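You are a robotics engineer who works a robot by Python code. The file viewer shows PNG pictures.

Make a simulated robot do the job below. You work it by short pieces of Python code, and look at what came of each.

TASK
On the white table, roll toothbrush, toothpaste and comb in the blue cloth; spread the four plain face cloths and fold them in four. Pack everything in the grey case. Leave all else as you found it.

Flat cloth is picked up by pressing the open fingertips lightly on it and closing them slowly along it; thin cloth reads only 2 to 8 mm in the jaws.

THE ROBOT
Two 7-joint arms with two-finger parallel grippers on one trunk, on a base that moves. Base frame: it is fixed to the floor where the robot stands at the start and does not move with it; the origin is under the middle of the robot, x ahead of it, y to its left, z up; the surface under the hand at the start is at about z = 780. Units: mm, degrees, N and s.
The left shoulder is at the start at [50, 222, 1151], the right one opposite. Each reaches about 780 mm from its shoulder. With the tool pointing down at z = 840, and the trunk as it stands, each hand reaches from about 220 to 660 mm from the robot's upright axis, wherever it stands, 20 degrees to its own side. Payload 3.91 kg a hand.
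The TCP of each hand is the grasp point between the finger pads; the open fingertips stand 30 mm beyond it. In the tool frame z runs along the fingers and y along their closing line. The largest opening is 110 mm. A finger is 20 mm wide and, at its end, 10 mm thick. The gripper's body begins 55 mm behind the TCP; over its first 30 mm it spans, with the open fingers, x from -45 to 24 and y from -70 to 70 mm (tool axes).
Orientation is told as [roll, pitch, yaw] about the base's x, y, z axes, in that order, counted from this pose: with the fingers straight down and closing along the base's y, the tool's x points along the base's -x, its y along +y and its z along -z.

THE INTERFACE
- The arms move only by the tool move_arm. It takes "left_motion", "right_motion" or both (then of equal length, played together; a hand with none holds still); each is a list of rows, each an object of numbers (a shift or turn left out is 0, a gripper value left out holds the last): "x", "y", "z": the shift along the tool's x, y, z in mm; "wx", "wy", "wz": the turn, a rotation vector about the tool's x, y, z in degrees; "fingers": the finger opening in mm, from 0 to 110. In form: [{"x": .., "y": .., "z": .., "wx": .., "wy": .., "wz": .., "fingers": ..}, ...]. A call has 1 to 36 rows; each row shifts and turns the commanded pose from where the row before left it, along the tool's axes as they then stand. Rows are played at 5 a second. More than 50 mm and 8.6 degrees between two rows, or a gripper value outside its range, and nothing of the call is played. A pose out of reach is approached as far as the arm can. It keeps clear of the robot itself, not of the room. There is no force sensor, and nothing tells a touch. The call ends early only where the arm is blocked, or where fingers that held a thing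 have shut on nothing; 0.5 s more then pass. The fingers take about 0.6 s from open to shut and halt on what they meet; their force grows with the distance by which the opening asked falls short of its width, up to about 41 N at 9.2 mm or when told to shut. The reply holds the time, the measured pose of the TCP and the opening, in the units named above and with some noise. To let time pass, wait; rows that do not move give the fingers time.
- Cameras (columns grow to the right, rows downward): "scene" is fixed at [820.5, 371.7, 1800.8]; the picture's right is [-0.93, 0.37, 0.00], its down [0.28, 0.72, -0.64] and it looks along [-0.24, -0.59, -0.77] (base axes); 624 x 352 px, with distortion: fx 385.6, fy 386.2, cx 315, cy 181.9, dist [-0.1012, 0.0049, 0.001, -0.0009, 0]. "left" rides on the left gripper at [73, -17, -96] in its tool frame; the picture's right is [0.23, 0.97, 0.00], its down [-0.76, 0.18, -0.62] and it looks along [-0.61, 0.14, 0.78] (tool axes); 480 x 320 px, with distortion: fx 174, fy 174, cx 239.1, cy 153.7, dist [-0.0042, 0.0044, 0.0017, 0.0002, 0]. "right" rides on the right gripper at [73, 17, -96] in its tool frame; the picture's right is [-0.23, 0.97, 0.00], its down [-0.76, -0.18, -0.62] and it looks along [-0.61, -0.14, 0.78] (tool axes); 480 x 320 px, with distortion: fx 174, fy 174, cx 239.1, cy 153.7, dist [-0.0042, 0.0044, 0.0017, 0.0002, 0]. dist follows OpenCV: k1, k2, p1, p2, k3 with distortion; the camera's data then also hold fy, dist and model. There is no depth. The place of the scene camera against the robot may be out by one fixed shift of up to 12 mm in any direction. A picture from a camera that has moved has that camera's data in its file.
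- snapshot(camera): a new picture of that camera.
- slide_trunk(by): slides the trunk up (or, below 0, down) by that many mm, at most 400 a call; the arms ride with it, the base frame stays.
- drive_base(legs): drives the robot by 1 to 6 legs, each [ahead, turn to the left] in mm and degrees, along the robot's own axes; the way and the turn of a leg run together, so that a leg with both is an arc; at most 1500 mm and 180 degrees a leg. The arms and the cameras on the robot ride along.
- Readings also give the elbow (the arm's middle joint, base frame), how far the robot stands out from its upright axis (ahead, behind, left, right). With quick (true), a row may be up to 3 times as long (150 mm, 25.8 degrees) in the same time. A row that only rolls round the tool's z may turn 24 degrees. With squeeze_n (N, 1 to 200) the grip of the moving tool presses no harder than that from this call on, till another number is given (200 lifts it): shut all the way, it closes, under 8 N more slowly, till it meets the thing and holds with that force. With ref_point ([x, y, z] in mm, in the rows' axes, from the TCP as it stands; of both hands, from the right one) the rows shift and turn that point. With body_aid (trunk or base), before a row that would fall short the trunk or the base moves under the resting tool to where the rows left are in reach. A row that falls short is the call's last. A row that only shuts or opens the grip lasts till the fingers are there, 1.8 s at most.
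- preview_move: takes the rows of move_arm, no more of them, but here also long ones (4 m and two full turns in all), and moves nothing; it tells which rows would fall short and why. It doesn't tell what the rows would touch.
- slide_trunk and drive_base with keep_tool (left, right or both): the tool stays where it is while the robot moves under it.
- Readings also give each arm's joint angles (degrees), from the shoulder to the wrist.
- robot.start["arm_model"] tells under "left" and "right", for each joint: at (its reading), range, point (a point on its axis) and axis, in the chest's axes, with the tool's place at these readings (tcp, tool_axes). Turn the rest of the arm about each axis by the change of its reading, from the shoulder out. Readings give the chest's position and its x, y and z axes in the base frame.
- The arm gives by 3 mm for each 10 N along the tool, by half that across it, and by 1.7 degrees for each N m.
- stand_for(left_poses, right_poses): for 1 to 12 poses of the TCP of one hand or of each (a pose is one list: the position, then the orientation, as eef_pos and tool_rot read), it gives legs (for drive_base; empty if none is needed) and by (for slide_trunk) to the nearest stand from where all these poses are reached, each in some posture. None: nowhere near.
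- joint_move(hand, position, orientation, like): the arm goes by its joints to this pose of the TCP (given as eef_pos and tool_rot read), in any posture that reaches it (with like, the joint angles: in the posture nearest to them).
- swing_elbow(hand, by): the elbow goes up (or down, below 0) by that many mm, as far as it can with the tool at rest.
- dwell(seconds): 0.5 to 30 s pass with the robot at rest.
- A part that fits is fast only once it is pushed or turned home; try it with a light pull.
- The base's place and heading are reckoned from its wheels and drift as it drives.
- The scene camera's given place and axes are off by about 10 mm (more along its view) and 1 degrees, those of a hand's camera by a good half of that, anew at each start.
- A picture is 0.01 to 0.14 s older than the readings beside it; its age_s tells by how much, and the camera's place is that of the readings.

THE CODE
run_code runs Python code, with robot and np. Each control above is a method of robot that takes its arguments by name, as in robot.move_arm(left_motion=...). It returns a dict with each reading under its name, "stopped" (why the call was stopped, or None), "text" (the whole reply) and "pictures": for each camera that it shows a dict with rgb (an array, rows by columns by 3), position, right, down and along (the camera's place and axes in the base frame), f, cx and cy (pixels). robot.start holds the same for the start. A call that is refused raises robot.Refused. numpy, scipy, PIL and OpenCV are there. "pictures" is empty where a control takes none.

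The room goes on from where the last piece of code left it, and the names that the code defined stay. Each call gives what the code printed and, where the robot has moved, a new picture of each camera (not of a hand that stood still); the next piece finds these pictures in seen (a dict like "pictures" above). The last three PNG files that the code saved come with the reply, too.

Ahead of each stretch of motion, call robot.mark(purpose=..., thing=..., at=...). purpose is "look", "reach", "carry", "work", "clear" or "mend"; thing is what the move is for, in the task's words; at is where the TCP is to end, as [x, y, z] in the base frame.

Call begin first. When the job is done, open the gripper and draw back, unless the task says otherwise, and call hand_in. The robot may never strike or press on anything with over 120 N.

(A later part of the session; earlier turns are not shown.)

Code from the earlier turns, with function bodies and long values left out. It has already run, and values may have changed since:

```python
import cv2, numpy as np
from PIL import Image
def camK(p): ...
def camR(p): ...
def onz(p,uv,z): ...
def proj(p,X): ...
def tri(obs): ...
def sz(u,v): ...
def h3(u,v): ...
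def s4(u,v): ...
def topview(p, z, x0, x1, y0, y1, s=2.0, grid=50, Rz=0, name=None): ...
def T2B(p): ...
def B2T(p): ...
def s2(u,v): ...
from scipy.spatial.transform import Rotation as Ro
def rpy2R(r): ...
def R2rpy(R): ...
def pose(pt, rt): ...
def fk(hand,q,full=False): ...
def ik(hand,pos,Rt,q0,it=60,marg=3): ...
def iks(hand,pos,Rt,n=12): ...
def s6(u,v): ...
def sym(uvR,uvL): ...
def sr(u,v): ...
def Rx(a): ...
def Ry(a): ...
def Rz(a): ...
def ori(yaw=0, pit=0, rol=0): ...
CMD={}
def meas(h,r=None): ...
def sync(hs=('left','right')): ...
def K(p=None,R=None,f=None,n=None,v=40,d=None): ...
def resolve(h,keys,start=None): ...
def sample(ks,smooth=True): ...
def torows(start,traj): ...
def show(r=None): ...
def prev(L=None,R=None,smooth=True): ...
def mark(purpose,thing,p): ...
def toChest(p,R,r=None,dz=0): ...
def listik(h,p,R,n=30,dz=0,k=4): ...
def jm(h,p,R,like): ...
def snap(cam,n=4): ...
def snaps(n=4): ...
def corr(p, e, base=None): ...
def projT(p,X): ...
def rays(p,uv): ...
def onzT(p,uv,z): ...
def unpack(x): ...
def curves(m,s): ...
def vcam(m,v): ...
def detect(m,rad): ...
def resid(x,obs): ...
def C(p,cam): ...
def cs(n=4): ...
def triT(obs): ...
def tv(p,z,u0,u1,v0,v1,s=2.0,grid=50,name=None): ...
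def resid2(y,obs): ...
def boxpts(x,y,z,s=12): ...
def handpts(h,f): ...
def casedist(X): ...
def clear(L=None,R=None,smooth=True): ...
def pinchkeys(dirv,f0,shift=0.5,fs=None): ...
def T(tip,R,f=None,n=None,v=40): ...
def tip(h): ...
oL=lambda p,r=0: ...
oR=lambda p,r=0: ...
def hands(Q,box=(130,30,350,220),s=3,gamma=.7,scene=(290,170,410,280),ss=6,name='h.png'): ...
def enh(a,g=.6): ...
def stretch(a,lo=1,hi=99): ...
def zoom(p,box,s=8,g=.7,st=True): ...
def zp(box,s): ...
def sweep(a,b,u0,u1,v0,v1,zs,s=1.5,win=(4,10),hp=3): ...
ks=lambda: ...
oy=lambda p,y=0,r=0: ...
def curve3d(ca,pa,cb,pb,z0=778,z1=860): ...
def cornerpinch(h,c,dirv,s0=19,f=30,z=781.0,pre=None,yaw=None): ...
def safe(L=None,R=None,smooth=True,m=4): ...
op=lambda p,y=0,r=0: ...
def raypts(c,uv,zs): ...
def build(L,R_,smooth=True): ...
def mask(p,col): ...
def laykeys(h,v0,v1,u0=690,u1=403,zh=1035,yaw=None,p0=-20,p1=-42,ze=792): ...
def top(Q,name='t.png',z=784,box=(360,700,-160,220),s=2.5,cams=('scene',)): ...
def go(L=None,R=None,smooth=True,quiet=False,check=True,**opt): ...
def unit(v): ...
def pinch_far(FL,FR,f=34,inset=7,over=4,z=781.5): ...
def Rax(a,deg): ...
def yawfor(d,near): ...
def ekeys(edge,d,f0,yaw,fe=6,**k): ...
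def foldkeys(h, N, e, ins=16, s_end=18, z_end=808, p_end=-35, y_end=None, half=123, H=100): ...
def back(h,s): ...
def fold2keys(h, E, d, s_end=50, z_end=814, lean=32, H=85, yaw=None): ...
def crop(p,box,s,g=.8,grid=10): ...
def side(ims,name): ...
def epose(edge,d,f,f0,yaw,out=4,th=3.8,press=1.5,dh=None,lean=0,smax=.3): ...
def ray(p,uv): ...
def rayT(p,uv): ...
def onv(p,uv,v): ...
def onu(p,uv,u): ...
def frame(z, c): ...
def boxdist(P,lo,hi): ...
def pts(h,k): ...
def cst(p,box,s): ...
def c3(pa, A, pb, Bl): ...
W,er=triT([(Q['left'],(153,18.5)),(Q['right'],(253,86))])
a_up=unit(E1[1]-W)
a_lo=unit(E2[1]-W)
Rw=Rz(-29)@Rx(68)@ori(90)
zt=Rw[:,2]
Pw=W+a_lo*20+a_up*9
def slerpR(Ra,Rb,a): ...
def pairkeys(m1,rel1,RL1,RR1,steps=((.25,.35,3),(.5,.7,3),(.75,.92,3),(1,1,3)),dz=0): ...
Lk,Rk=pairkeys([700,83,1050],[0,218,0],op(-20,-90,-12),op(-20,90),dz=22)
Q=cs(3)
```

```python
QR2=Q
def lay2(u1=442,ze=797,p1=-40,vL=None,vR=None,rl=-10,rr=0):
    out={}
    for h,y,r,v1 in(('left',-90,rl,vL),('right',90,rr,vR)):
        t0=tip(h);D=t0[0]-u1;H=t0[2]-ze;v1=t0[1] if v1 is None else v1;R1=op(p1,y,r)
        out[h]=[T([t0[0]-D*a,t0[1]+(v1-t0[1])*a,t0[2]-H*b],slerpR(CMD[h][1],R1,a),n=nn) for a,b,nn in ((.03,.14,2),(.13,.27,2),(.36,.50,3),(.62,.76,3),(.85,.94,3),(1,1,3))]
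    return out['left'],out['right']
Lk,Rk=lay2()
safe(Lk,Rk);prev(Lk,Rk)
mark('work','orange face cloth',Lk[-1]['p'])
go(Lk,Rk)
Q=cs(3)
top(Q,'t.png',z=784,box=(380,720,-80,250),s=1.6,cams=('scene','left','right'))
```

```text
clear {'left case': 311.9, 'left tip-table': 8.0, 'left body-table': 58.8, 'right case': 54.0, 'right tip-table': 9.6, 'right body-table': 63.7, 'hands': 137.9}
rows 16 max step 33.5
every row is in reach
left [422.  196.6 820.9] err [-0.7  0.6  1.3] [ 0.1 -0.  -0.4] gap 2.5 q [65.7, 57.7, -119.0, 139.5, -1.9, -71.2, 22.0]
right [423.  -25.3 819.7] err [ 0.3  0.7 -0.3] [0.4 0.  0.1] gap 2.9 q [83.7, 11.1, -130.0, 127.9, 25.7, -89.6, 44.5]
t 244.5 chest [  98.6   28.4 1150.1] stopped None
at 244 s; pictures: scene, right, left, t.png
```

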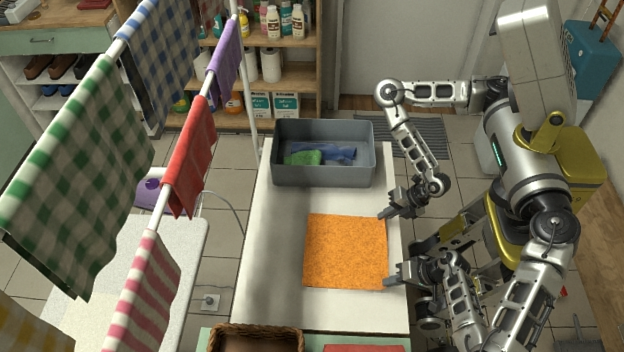

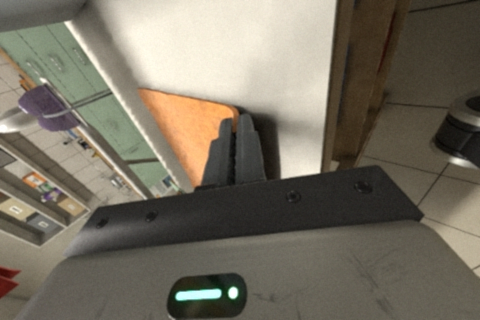

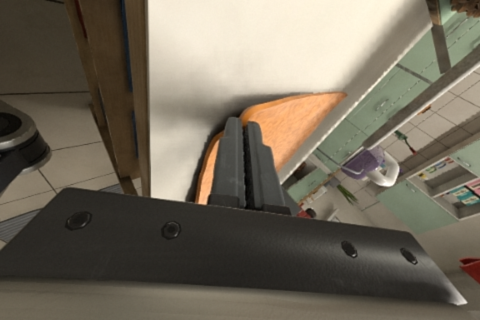

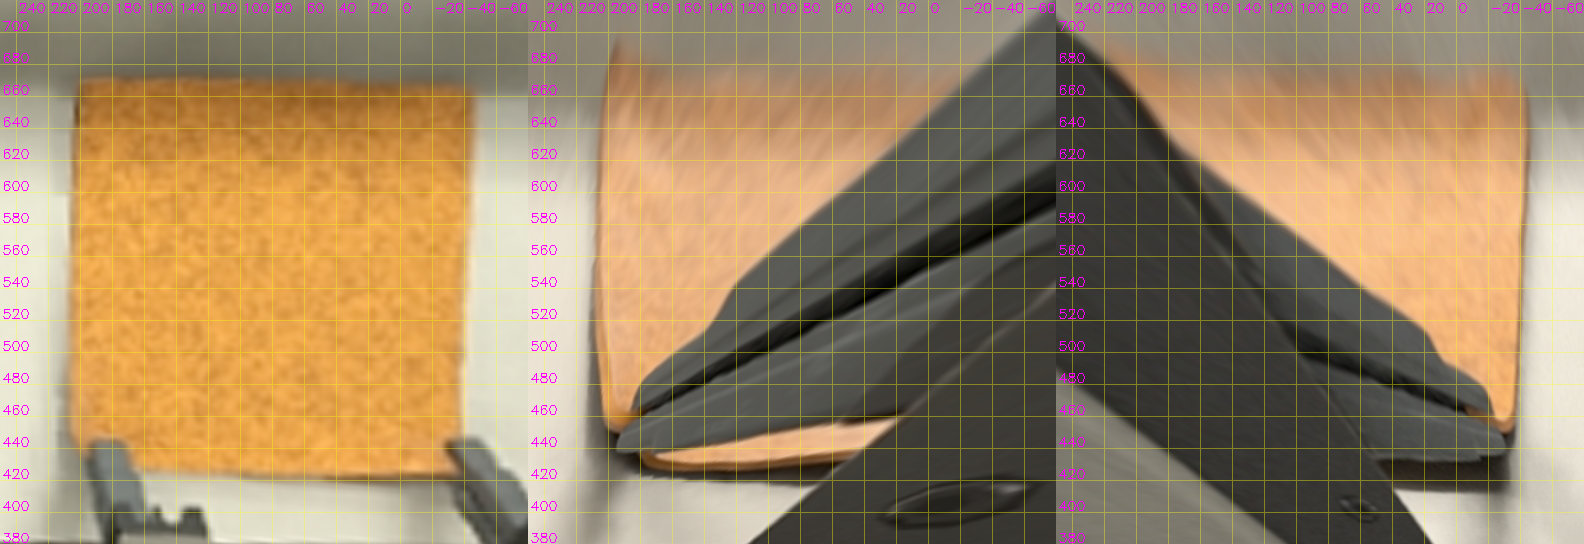

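```python
def corner_setup(FL,FR):
    FL=np.array(FL,float);FR=np.array(FR,float);e=unit(FL-FR);n=np.array([e[1],-e[0]])
    dL=unit(n+e);dR=unit(n-e);return e,n,dL,dR,yawfor(dL,-45),yawfor(dR,45)
def release_to_far(FL,FR,f0=44):
    e,n,dL,dR,yL,yR=corner_setup(FL,FR);out=[]
    for h,F,d,yy,sg in(('left',FL,dL,yL,1),('right',FR,dR,yR,-1)):
        hv,_,_=ekeys(F,d,f0,yy);hv['n']=4;t0=tip(h)
        out.append([K(d=[0,0,2],f=18,n=2),T(t0+[-16,sg*10,12],op(-26,-90*sg),20,n=3),T(t0+[-6,sg*12,52],op(-16,-82*sg),28,n=3),T([560,t0[1]+sg*4,852],op(-5,-60*sg),f0,n=4),hv])
    return out
FL=np.array([670,201.]);FR=np.array([666,-47.])
Lk,Rk=release_to_far(FL,FR)
safe(Lk,Rk);prev(Lk,Rk)
e,n,dL,dR,yL,yR=corner_setup(FL,FR)
_,dnL,cL=ekeys(FL,dL,44,yL);_,dnR,cR=ekeys(FR,dR,44,yR)
prev(Lk+[dnL]+cL,Rk+[dnR]+cR)
```

```text
clear {'left case': 286.3, 'left tip-table': 5.2, 'left body-table': 70.3, 'right case': 55.5, 'right tip-table': 6.8, 'right body-table': 69.9, 'hands': 108.7}
rows 16 max step 40.3
every row is in reach
rows 28 max step 40.3
every row is in reach
at 244 s; pictures: scene
```

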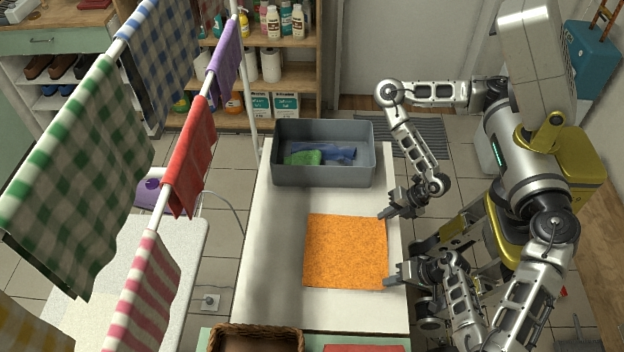

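```python
mark('clear','orange face cloth',Lk[2]['p'])
go(Lk[:3],Rk[:3],quiet=True)
Qa=cs(3)
mark('reach','orange face cloth',dnL['p'])
go(Lk[3:],Rk[3:])
Q=cs(4)
top(Qa,'t.png',z=784,box=(380,720,-80,250),s=1.6,cams=('scene','left','right'))
Image.fromarray(enh(np.hstack([tv(Q['left'],784,620,710,150,250,6,10),tv(Q['right'],784,620,710,-90,10,6,10)]),.8)).save('u.png')
```

```text
left [657.7 189.2 835.9] err [-0.7 -0.5  1. ] [-0.2  0.2 -0.1] gap 44.3 q [79.9, 22.6, -97.2, 56.9, 91.9, -76.4, -11.3]
right [654.7 -34.1 834.3] err [-0.   1.3 -0.6] [0.1 0.1 0.1] gap 43.9 q [81.7, 6.2, -103.2, 47.1, 97.3, -74.3, -4.3]
t 249.3 chest [  98.2   28.5 1149.3] stopped None
at 249 s; pictures: scene, right, left, t.png, u.png
```

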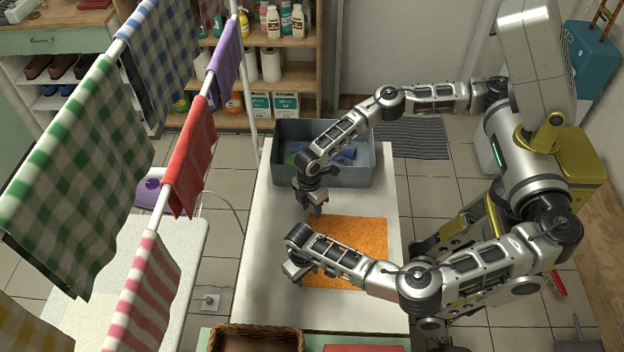

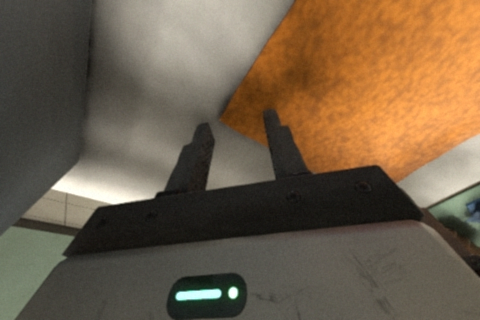

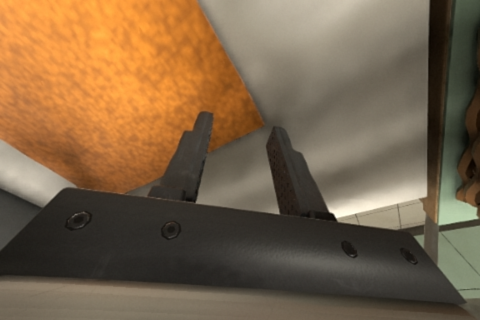

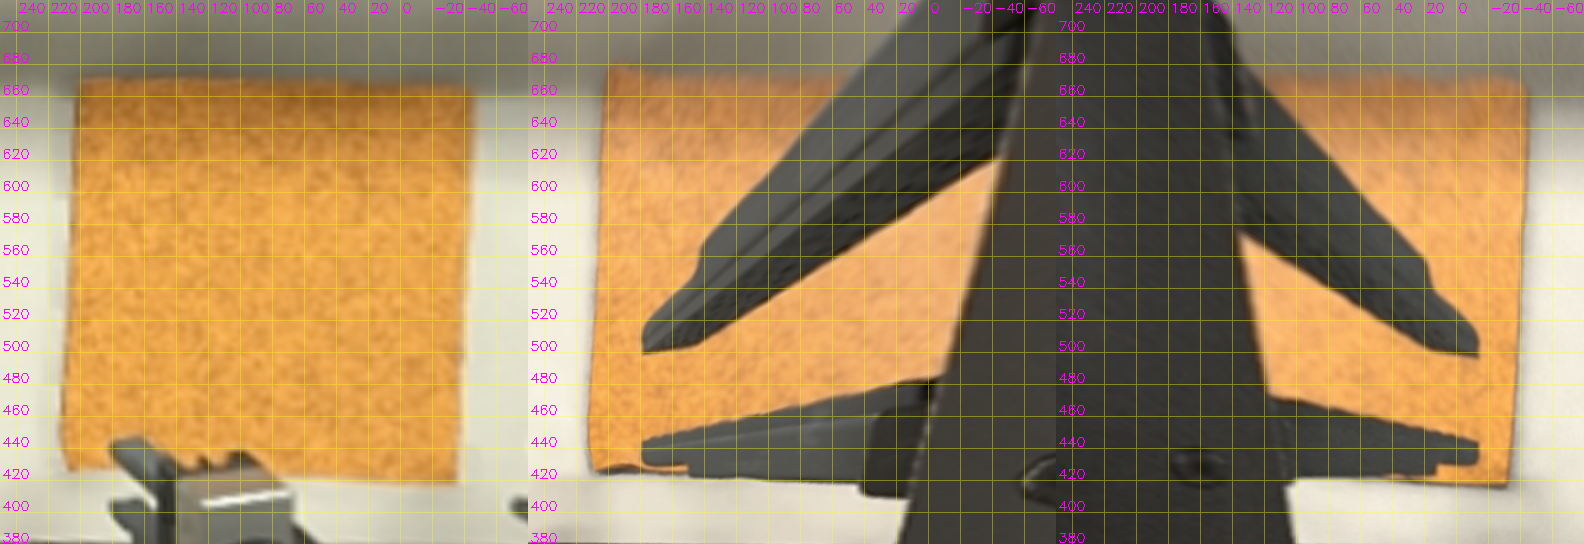

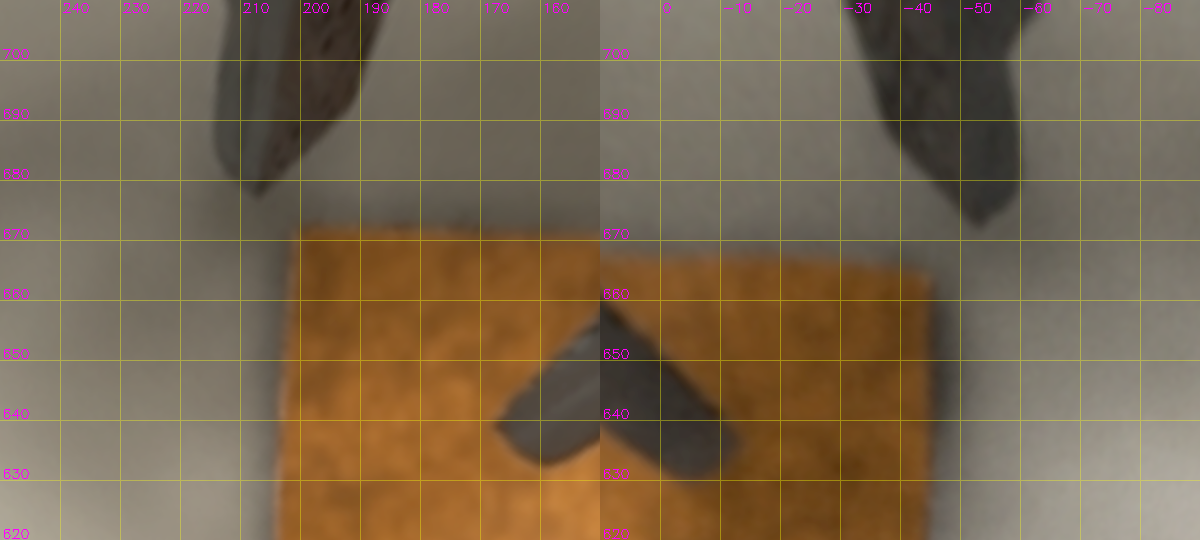

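```python
def pinch_corners(FL,FR,thing,f0=44,th=3.8):
    sync();e,n,dL,dR,yL,yR=corner_setup(FL,FR)
    _,dnL,cL=ekeys(FL,dL,f0,yL,th=th);_,dnR,cR=ekeys(FR,dR,f0,yR,th=th)
    safe([dnL],[dnR]);mark('reach',thing,dnL['p']);go([dnL],[dnR])
    mark('work',thing,cL[-2]['p']);go(cL,cR,smooth=False)
pinch_corners([671.5,201.5],[664.5,-45.5],'orange face cloth')
Q=cs(4)
hands(Q,box=(150,50,330,200),s=4,name='h.png',scene=(280,190,400,300))
```

```text
clear {'left case': 285.2, 'left tip-table': -1.0, 'left body-table': 82.3, 'right case': 49.6, 'right tip-table': -1.0, 'right body-table': 82.3, 'hands': 108.5}
left [660.1 191.  811.9] err [0.3 0.7 1. ] [0.3 0.1 0.1] gap 44.3 q [77.2, 20.7, -97.2, 52.7, 90.8, -74.6, -13.8]
right [653.7 -34.3 812.3] err [ 0.3 -0.6  1.4] [ 0.2 -0.1  0.2] gap 43.9 q [79.1, 5.2, -103.2, 44.6, 96.1, -72.4, -4.9]
t 250.3 chest [  97.9   28.3 1149.4] stopped None
left [648.9 180.  813.3] err [1.  0.8 1.8] [ 0.1 -0.1 -0.2] gap 2.9 q [76.2, 20.9, -94.9, 52.7, 94.1, -76.5, -15.5]
right [641.9 -22.2 812.9] err [-0.3 -0.3  1.4] [ 0.  -0.2 -0.1] gap 3.2 q [78.0, 5.5, -100.7, 44.9, 98.7, -73.8, -5.7]
t 252.2 chest [  98.    28.2 1149.3] stopped None
at 252 s; pictures: scene, right, left, h.png
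```

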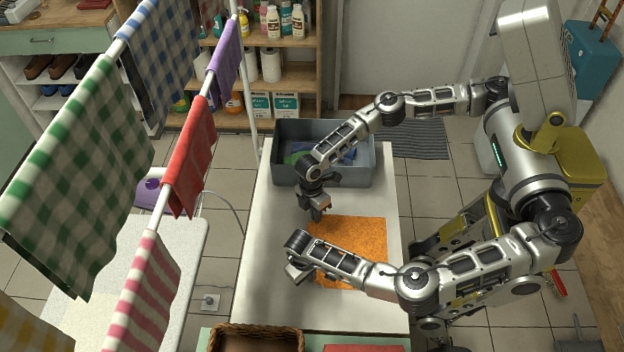

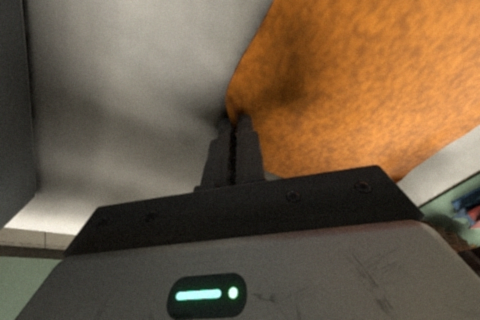

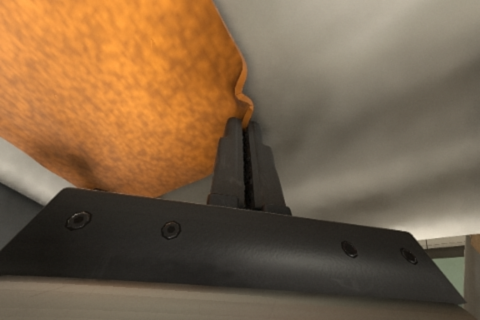

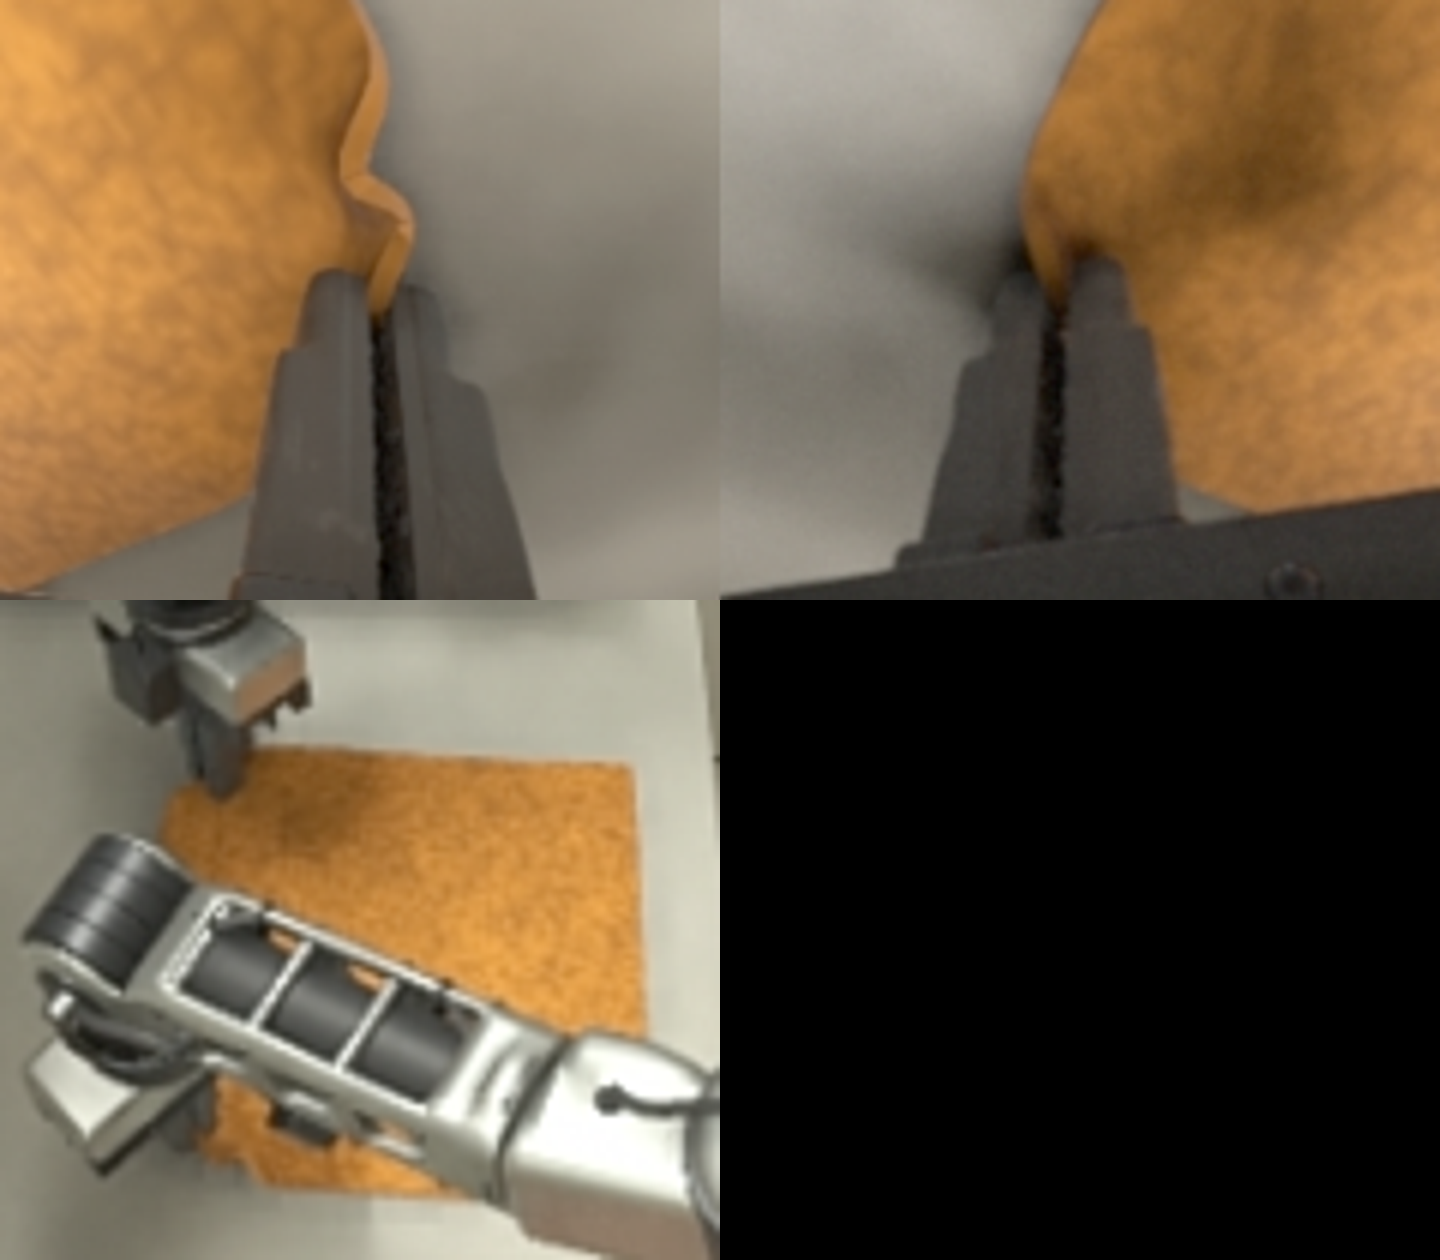

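```python
NL=np.array([426,211.]);NR=np.array([417,-33.]);e=unit(NL-NR)
Lk=[K(d=[0,0,10],n=1)]+foldkeys('left',NL,e,ins=19,s_end=25,z_end=804,H=104)
Rk=[K(d=[0,0,10],n=1)]+foldkeys('right',NR,e,ins=11,s_end=25,z_end=804,H=104)
for a,b in zip(Lk[1:],Rk[1:]): print((a['p']+a['R'][:,2]*30).round(),(b['p']+b['R'][:,2]*30).round())
safe(Lk,Rk);prev(Lk,Rk)
mark('work','orange face cloth',Lk[-1]['p'])
go(Lk,Rk)
Q=cs(4)
top(Q,'t.png',z=785,box=(380,600,-80,250),s=1.6,cams=('scene','left','right'))
hands(Q,box=(120,40,360,200),s=3,name='h.png',scene=(310,190,420,300))
```

```text
[617. 180. 841.] [611. -22. 841.]
[571. 185. 881.] [564. -25. 881.]
[524. 188. 883.] [517. -26. 883.]
[479. 190. 851.] [472. -24. 851.]
[450. 191. 804.] [442. -23. 804.]
clear {'left case': 280.5, 'left tip-table': 10.1, 'left body-table': 74.0, 'right case': 57.9, 'right tip-table': 10.1, 'right body-table': 80.6, 'hands': 95.8}
rows 12 max step 35.2
every row is in reach
left [432.8 192.2 827.8] err [-0.2  0.5 -0.8] [0.  0.1 0. ] gap 2.9 q [74.4, 50.0, -120.1, 138.0, 14.7, -78.4, 15.4]
right [425.1 -22.6 827.6] err [-0.1 -0.3 -1. ] [ 0.2 -0.  -0.2] gap 2.9 q [89.0, 9.5, -129.1, 127.2, 35.4, -84.1, 45.9]
t 255.0 chest [  98.4   28.2 1150.8] stopped None
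at 255 s; pictures: scene, right, left, t.png, h.png
```

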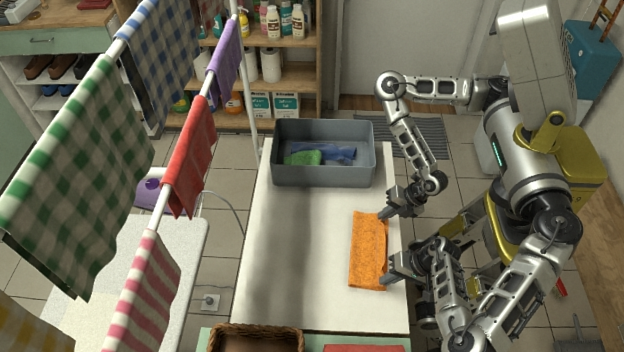

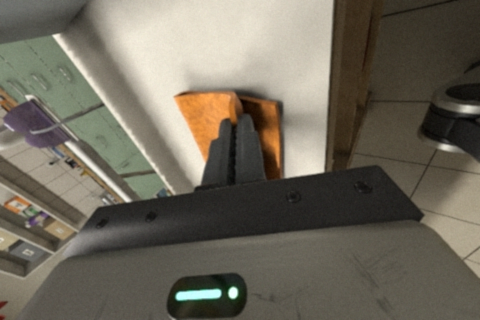

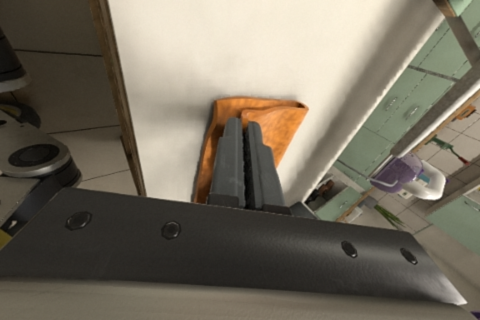

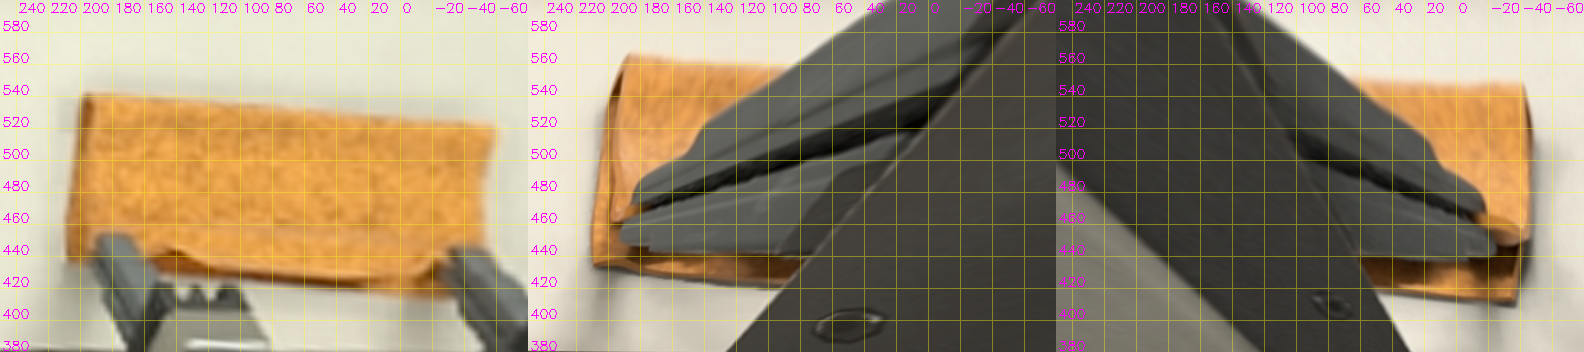

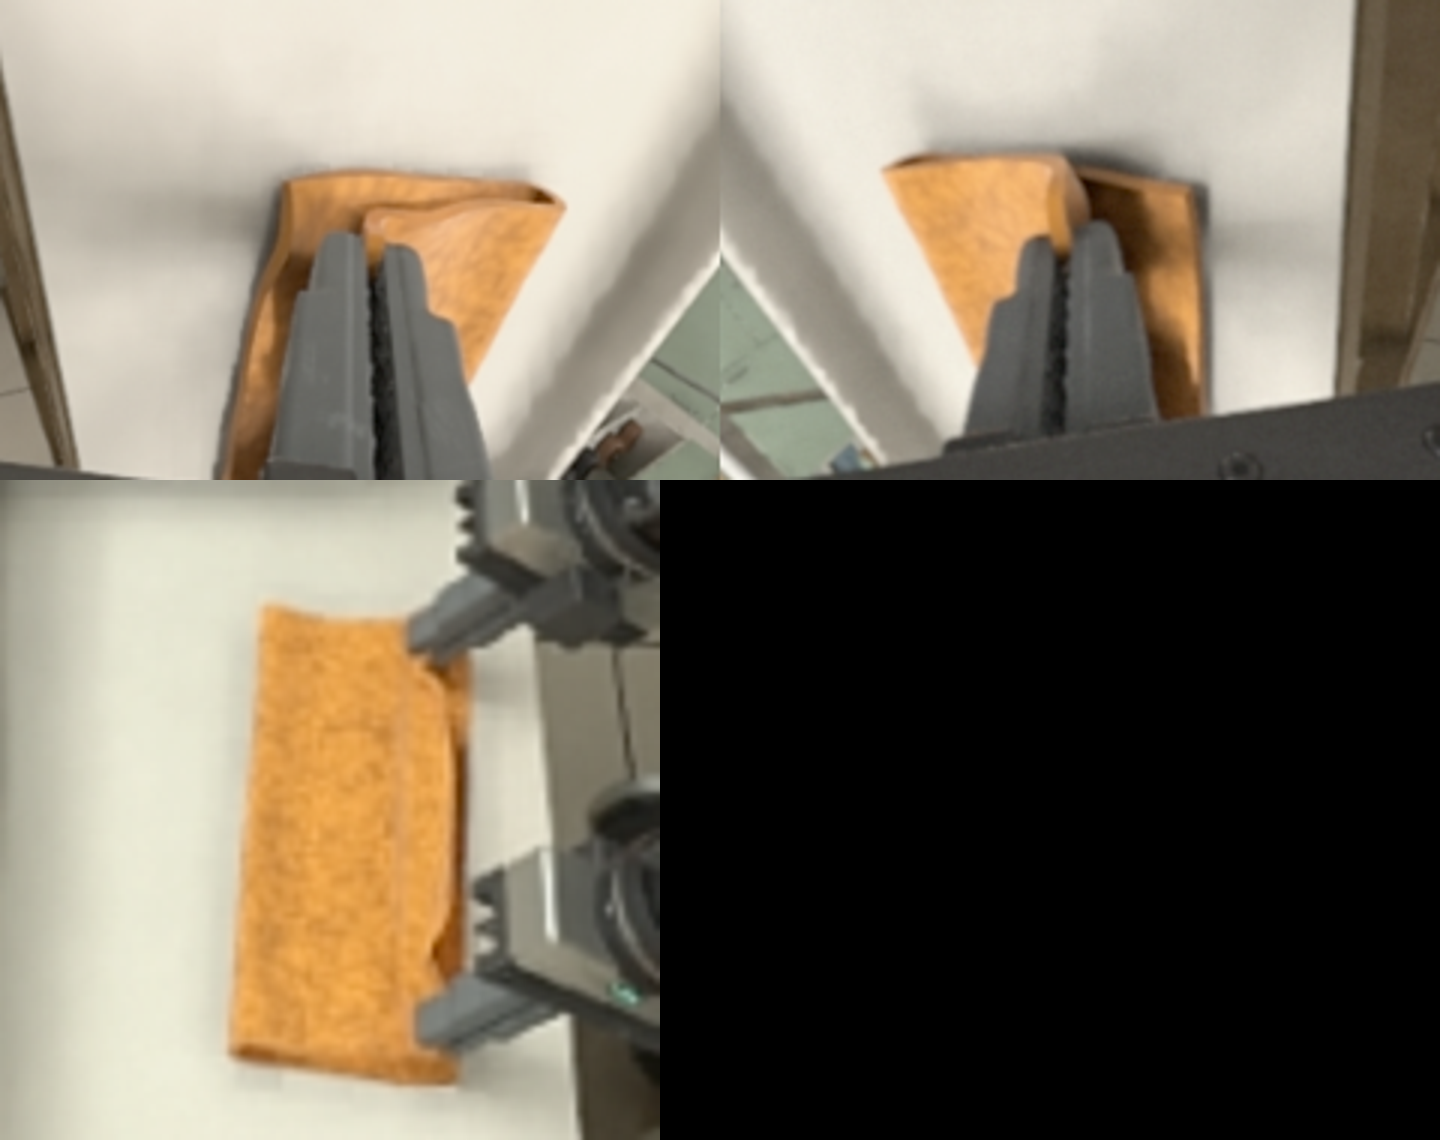

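```python
NL=np.array([435,210.]);NR=np.array([411,-33.]);e=unit(NL-NR);yw=np.degrees(np.arctan2(-e[0],e[1]));print(yw)
def after_fold1(EL,e,cl=(0,0),cr=(0,0)):
    yw=np.degrees(np.arctan2(-e[0],e[1]))
    hL,_,_=ekeys(EL,e,56,yw,th=7.6,out=5);hL['p']=hL['p']+[0,0,22];hL['n']=6
    tl=tip('left')+[*cl,0];tr_=tip('right')+[*cr,0]
    Lk=[K(d=[*cl,-3],n=2),K(d=[0,0,2],f=20,n=2),T(tl+[-14,8,12],op(-25,-90+yw),22,n=3),T(tl+[-4,6,56],op(-14,-62),36,n=4),hL]
    Rk=[K(d=[*cr,-3],n=2),K(d=[0,0,2],f=20,n=2),T(tr_+[-14,-8,12],op(-25,90+yw),22,n=3),T(tr_+[0,-20,80],op(-18,70),36,n=4),T([480,-215,985],op(-12,20),56,n=6)]
    return Lk,Rk
Lk,Rk=after_fold1([490,206],e,(13,-1),(7,0))
safe(Lk,Rk);prev(Lk,Rk)
mark('work','orange face cloth',CMD['left'][0]+[13,-1,-3])
go(Lk[:1],Rk[:1],quiet=True)
mark('clear','orange face cloth',Lk[-1]['p'])
go(Lk[1:],Rk[1:])
Q=cs(4)
top(Q,'t.png',z=787,box=(380,600,-80,250),s=1.6,cams=('scene','left','right'))
hands(Q,box=(40,0,480,260),s=2,name='h.png',scene=(310,190,420,300))
```

```text
-5.640549432156823
clear {'left case': 287.2, 'left tip-table': 11.7, 'left body-table': 64.5, 'right case': 54.8, 'right tip-table': 11.7, 'right body-table': 71.1, 'hands': 123.5}
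rows 19 max step 37.7
every row is in reach
left [488.2 187.3 858. ] err [ 0.2  1.1 -0.9] [ 0.1 -0.1  0. ] gap 56.2 q [78.6, 48.5, -96.7, 112.8, 79.9, -73.7, 60.2]
right [ 473.3 -215.2 1014. ] err [-0.5 -0.2 -0.3] [ 0.1 -0.3  0.2] gap 56.2 q [113.0, 65.6, -105.0, 128.4, 90.3, -82.9, 41.6]
t 259.9 chest [  98.5   28.3 1150.5] stopped None
at 260 s; pictures: scene, right, left, t.png, h.png
```

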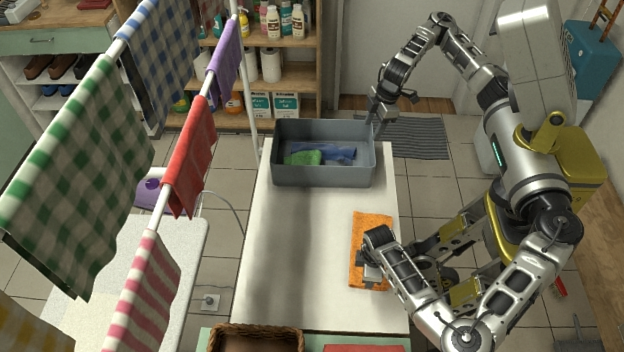

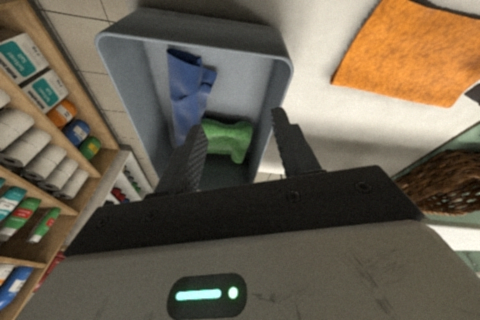

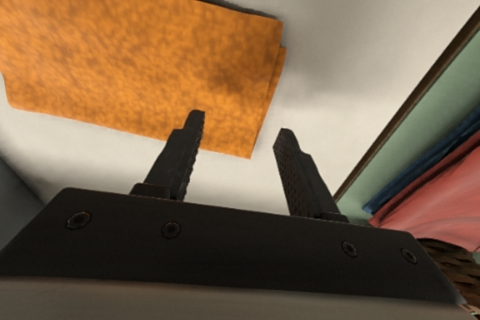

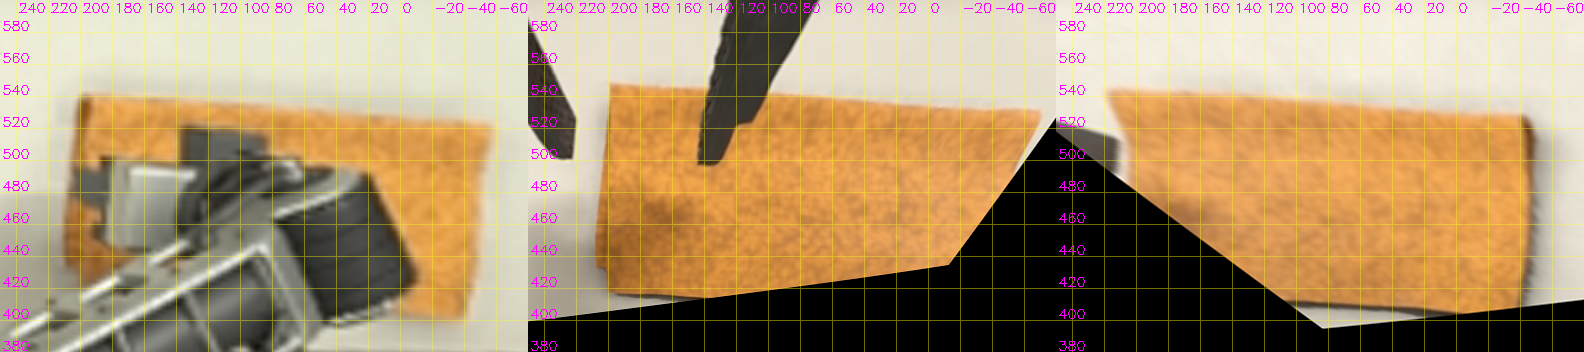

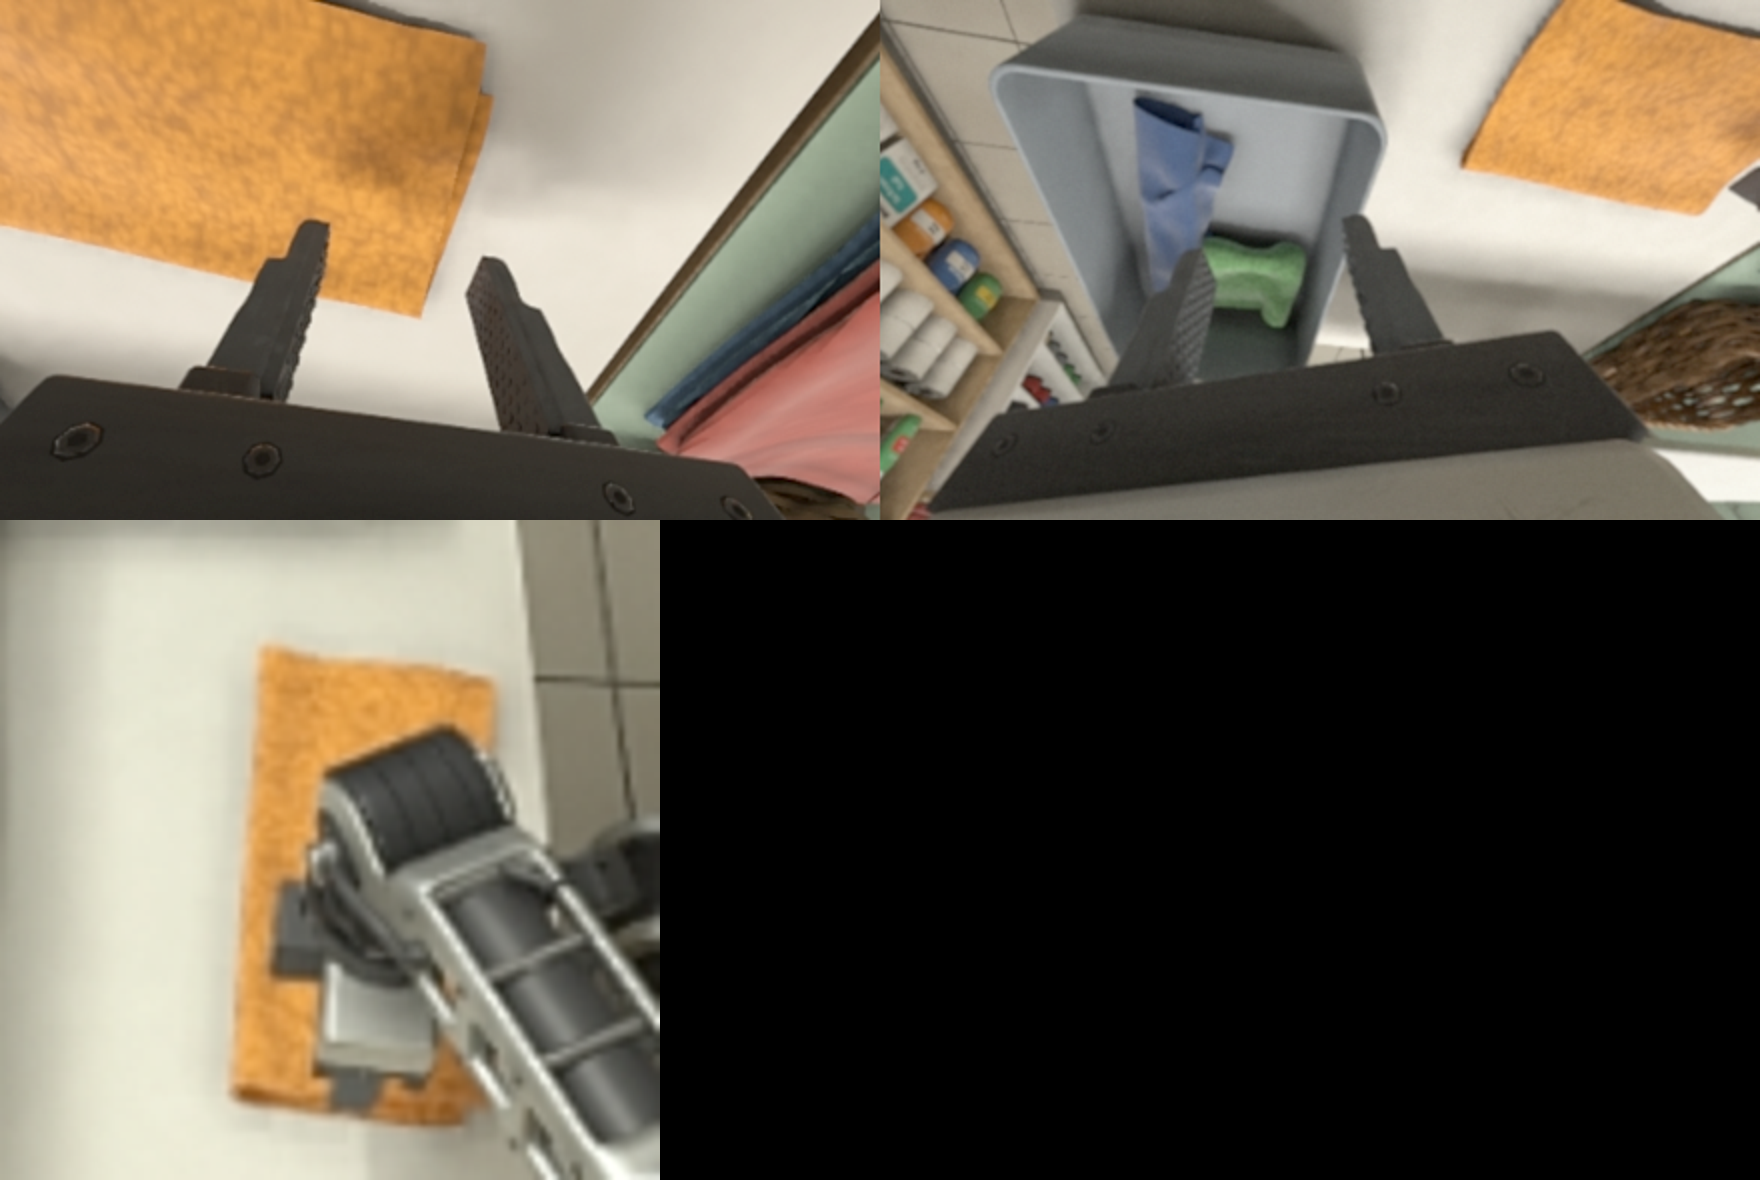

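```python
def pinch_end(EL,e,thing,f0=56,th=7.6,out=4):
    sync(('left',));yw=np.degrees(np.arctan2(-e[0],e[1]))
    _,dn,cl=ekeys(EL,e,f0,yw,th=th,out=out,fe=10);dn['n']=4
    safe([dn],None);mark('reach',thing,dn['p']);go([dn],None)
    mark('work',thing,cl[-2]['p']);go(cl,None,smooth=False)
def edir(yw): return np.array([-np.sin(np.radians(yw)),np.cos(np.radians(yw))])
e=edir(-4.3)
pinch_end([484,205],e,'orange face cloth')
Q=cs(4)
top(Q,'t.png',z=787,box=(380,600,-80,250),s=1.6,cams=('scene','left','right'))
hands(Q,box=(130,30,350,200),s=3,name='h.png',scene=(310,190,420,300))
```

```text
clear {'left case': 284.0, 'left tip-table': -1.0, 'left body-table': 81.5, 'hands': 314.2}
left [482.8 184.7 813.9] err [0.4 0.6 1. ] [ 0.1 -0.2 -0.1] gap 56.2 q [74.9, 46.7, -100.7, 110.3, 74.9, -68.2, 62.2]
right [ 473.  -215.  1013.9] err [-0.8 -0.  -0.4] [ 0.1 -0.3  0.3] gap 56.2 q [113.1, 65.5, -105.0, 128.4, 90.3, -83.0, 41.7]
t 261.1 chest [  98.2   28.3 1150.2] stopped None
left [481.7 166.8 814.8] err [ 0.6 -0.1  1.6] [ 0.2 -0.  -0.1] gap 9.7 q [71.1, 49.5, -97.1, 109.5, 80.8, -59.7, 55.5]
right [ 472.8 -215.  1014.1] err [-1.  -0.  -0.2] [ 0.1 -0.3  0.3] gap 56.2 q [113.1, 65.5, -105.0, 128.5, 90.3, -83.0, 41.7]
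t 263.7 chest [  98.2   28.3 1150.1] stopped None
at 264 s; pictures: scene, left, t.png, h.png
```

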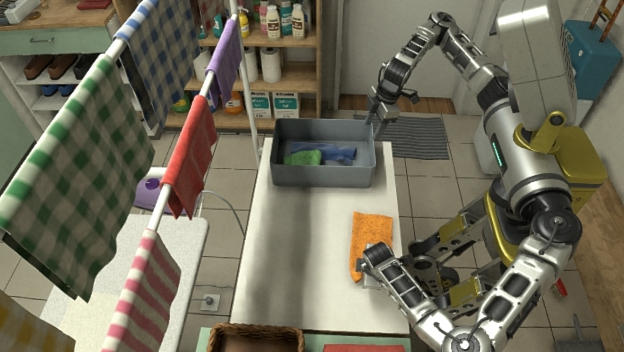

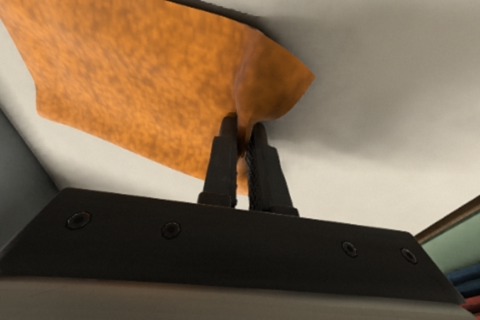

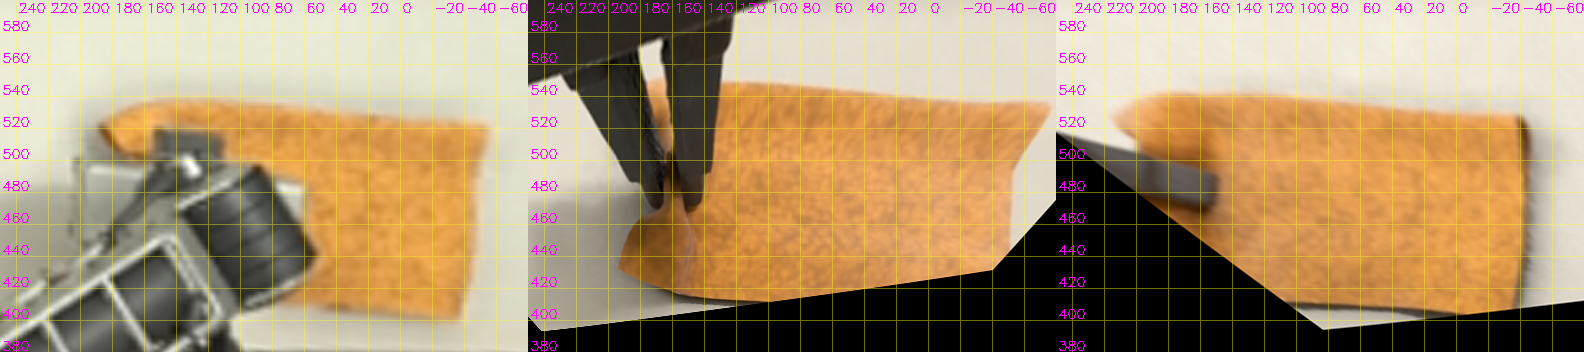

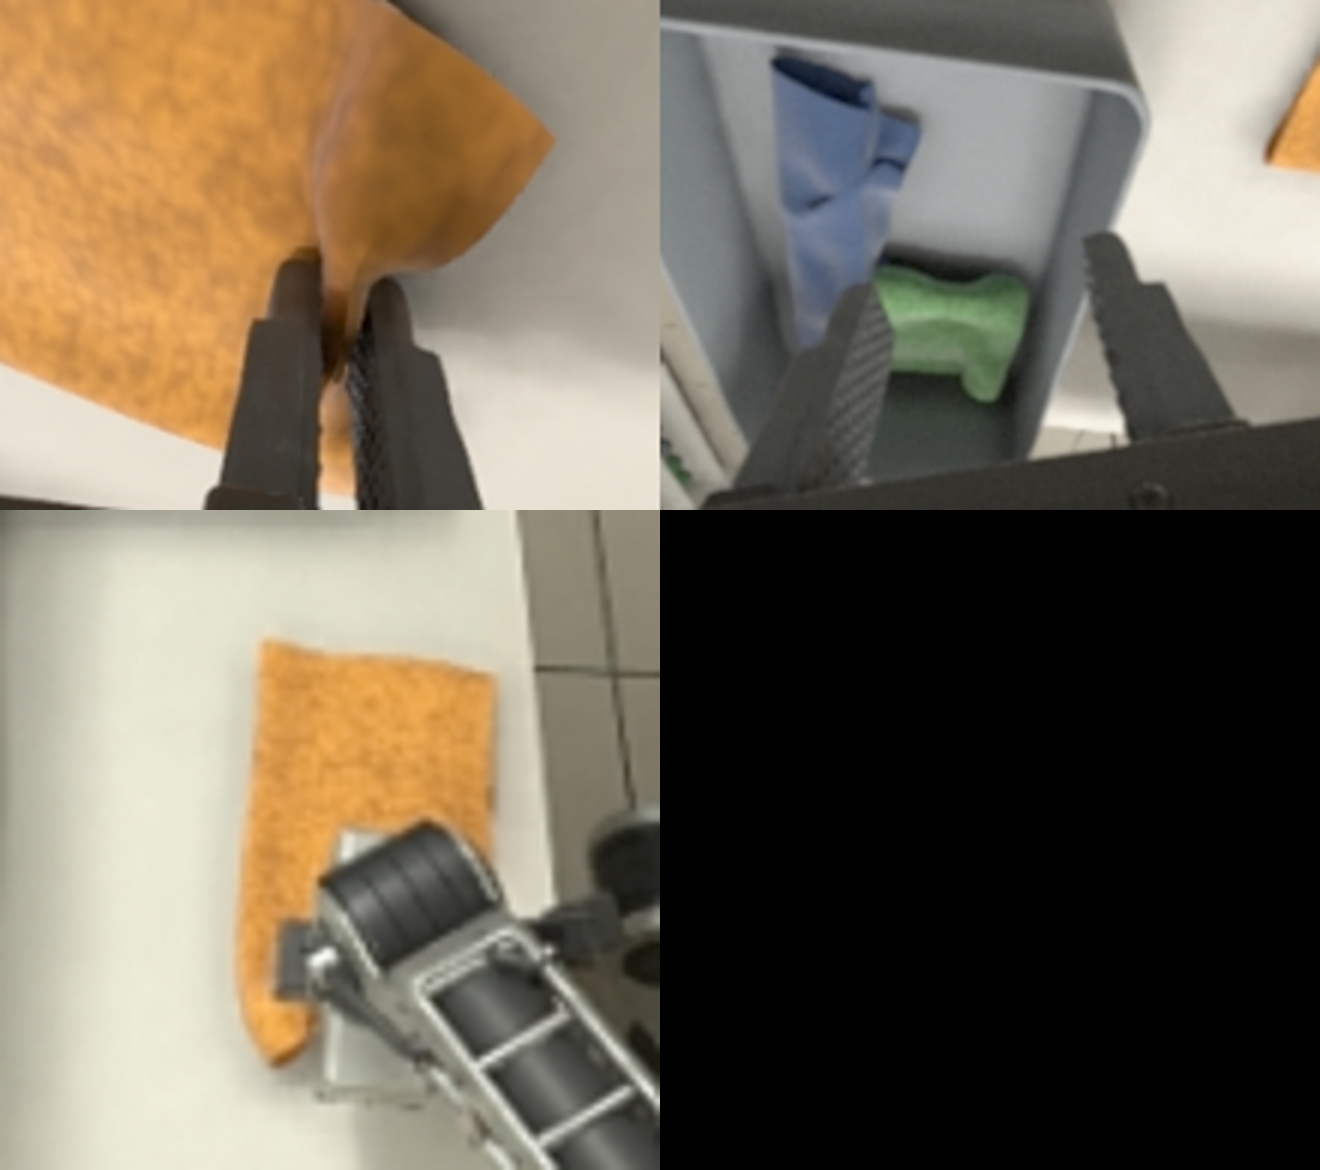

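```python
Lk=[K(d=[0,0,10],n=1)]+fold2keys('left',[466,-39],e,s_end=50,z_end=815,H=84,lean=30)
Rk=[K(d=[0,-36,6],n=6)]
safe(Lk,Rk);prev(Lk,Rk)
mark('work','orange face cloth',Lk[-1]['p'])
go(Lk,Rk)
Q=cs(4)
top(Q,'t.png',z=789,box=(380,600,-100,160),s=2,cams=('scene','left'))
hands(Q,box=(100,0,400,220),s=2,name='h.png',scene=(310,190,420,300))
```

```text
clear {'left case': 45.4, 'left tip-table': 10.1, 'left body-table': 78.6, 'right case': 92.3, 'right tip-table': 201.3, 'right body-table': 280.4, 'hands': 53.2}
rows 11 max step 27.6
every row is in reach
left [468.2  -4.2 840.5] err [-0.4 -0.1 -0.5] [ 0.1  0.2 -0. ] gap 7.6 q [79.9, -10.7, -107.7, 74.6, 81.2, -102.2, 84.0]
right [ 472.9 -250.8 1020.4] err [-0.8  0.2  0.1] [-0.  -0.4  0.3] gap 56.2 q [115.8, 71.9, -106.7, 127.2, 91.0, -84.2, 34.0]
t 266.4 chest [  98.4   28.4 1151.3] stopped None
at 266 s; pictures: scene, right, left, t.png, h.png
```

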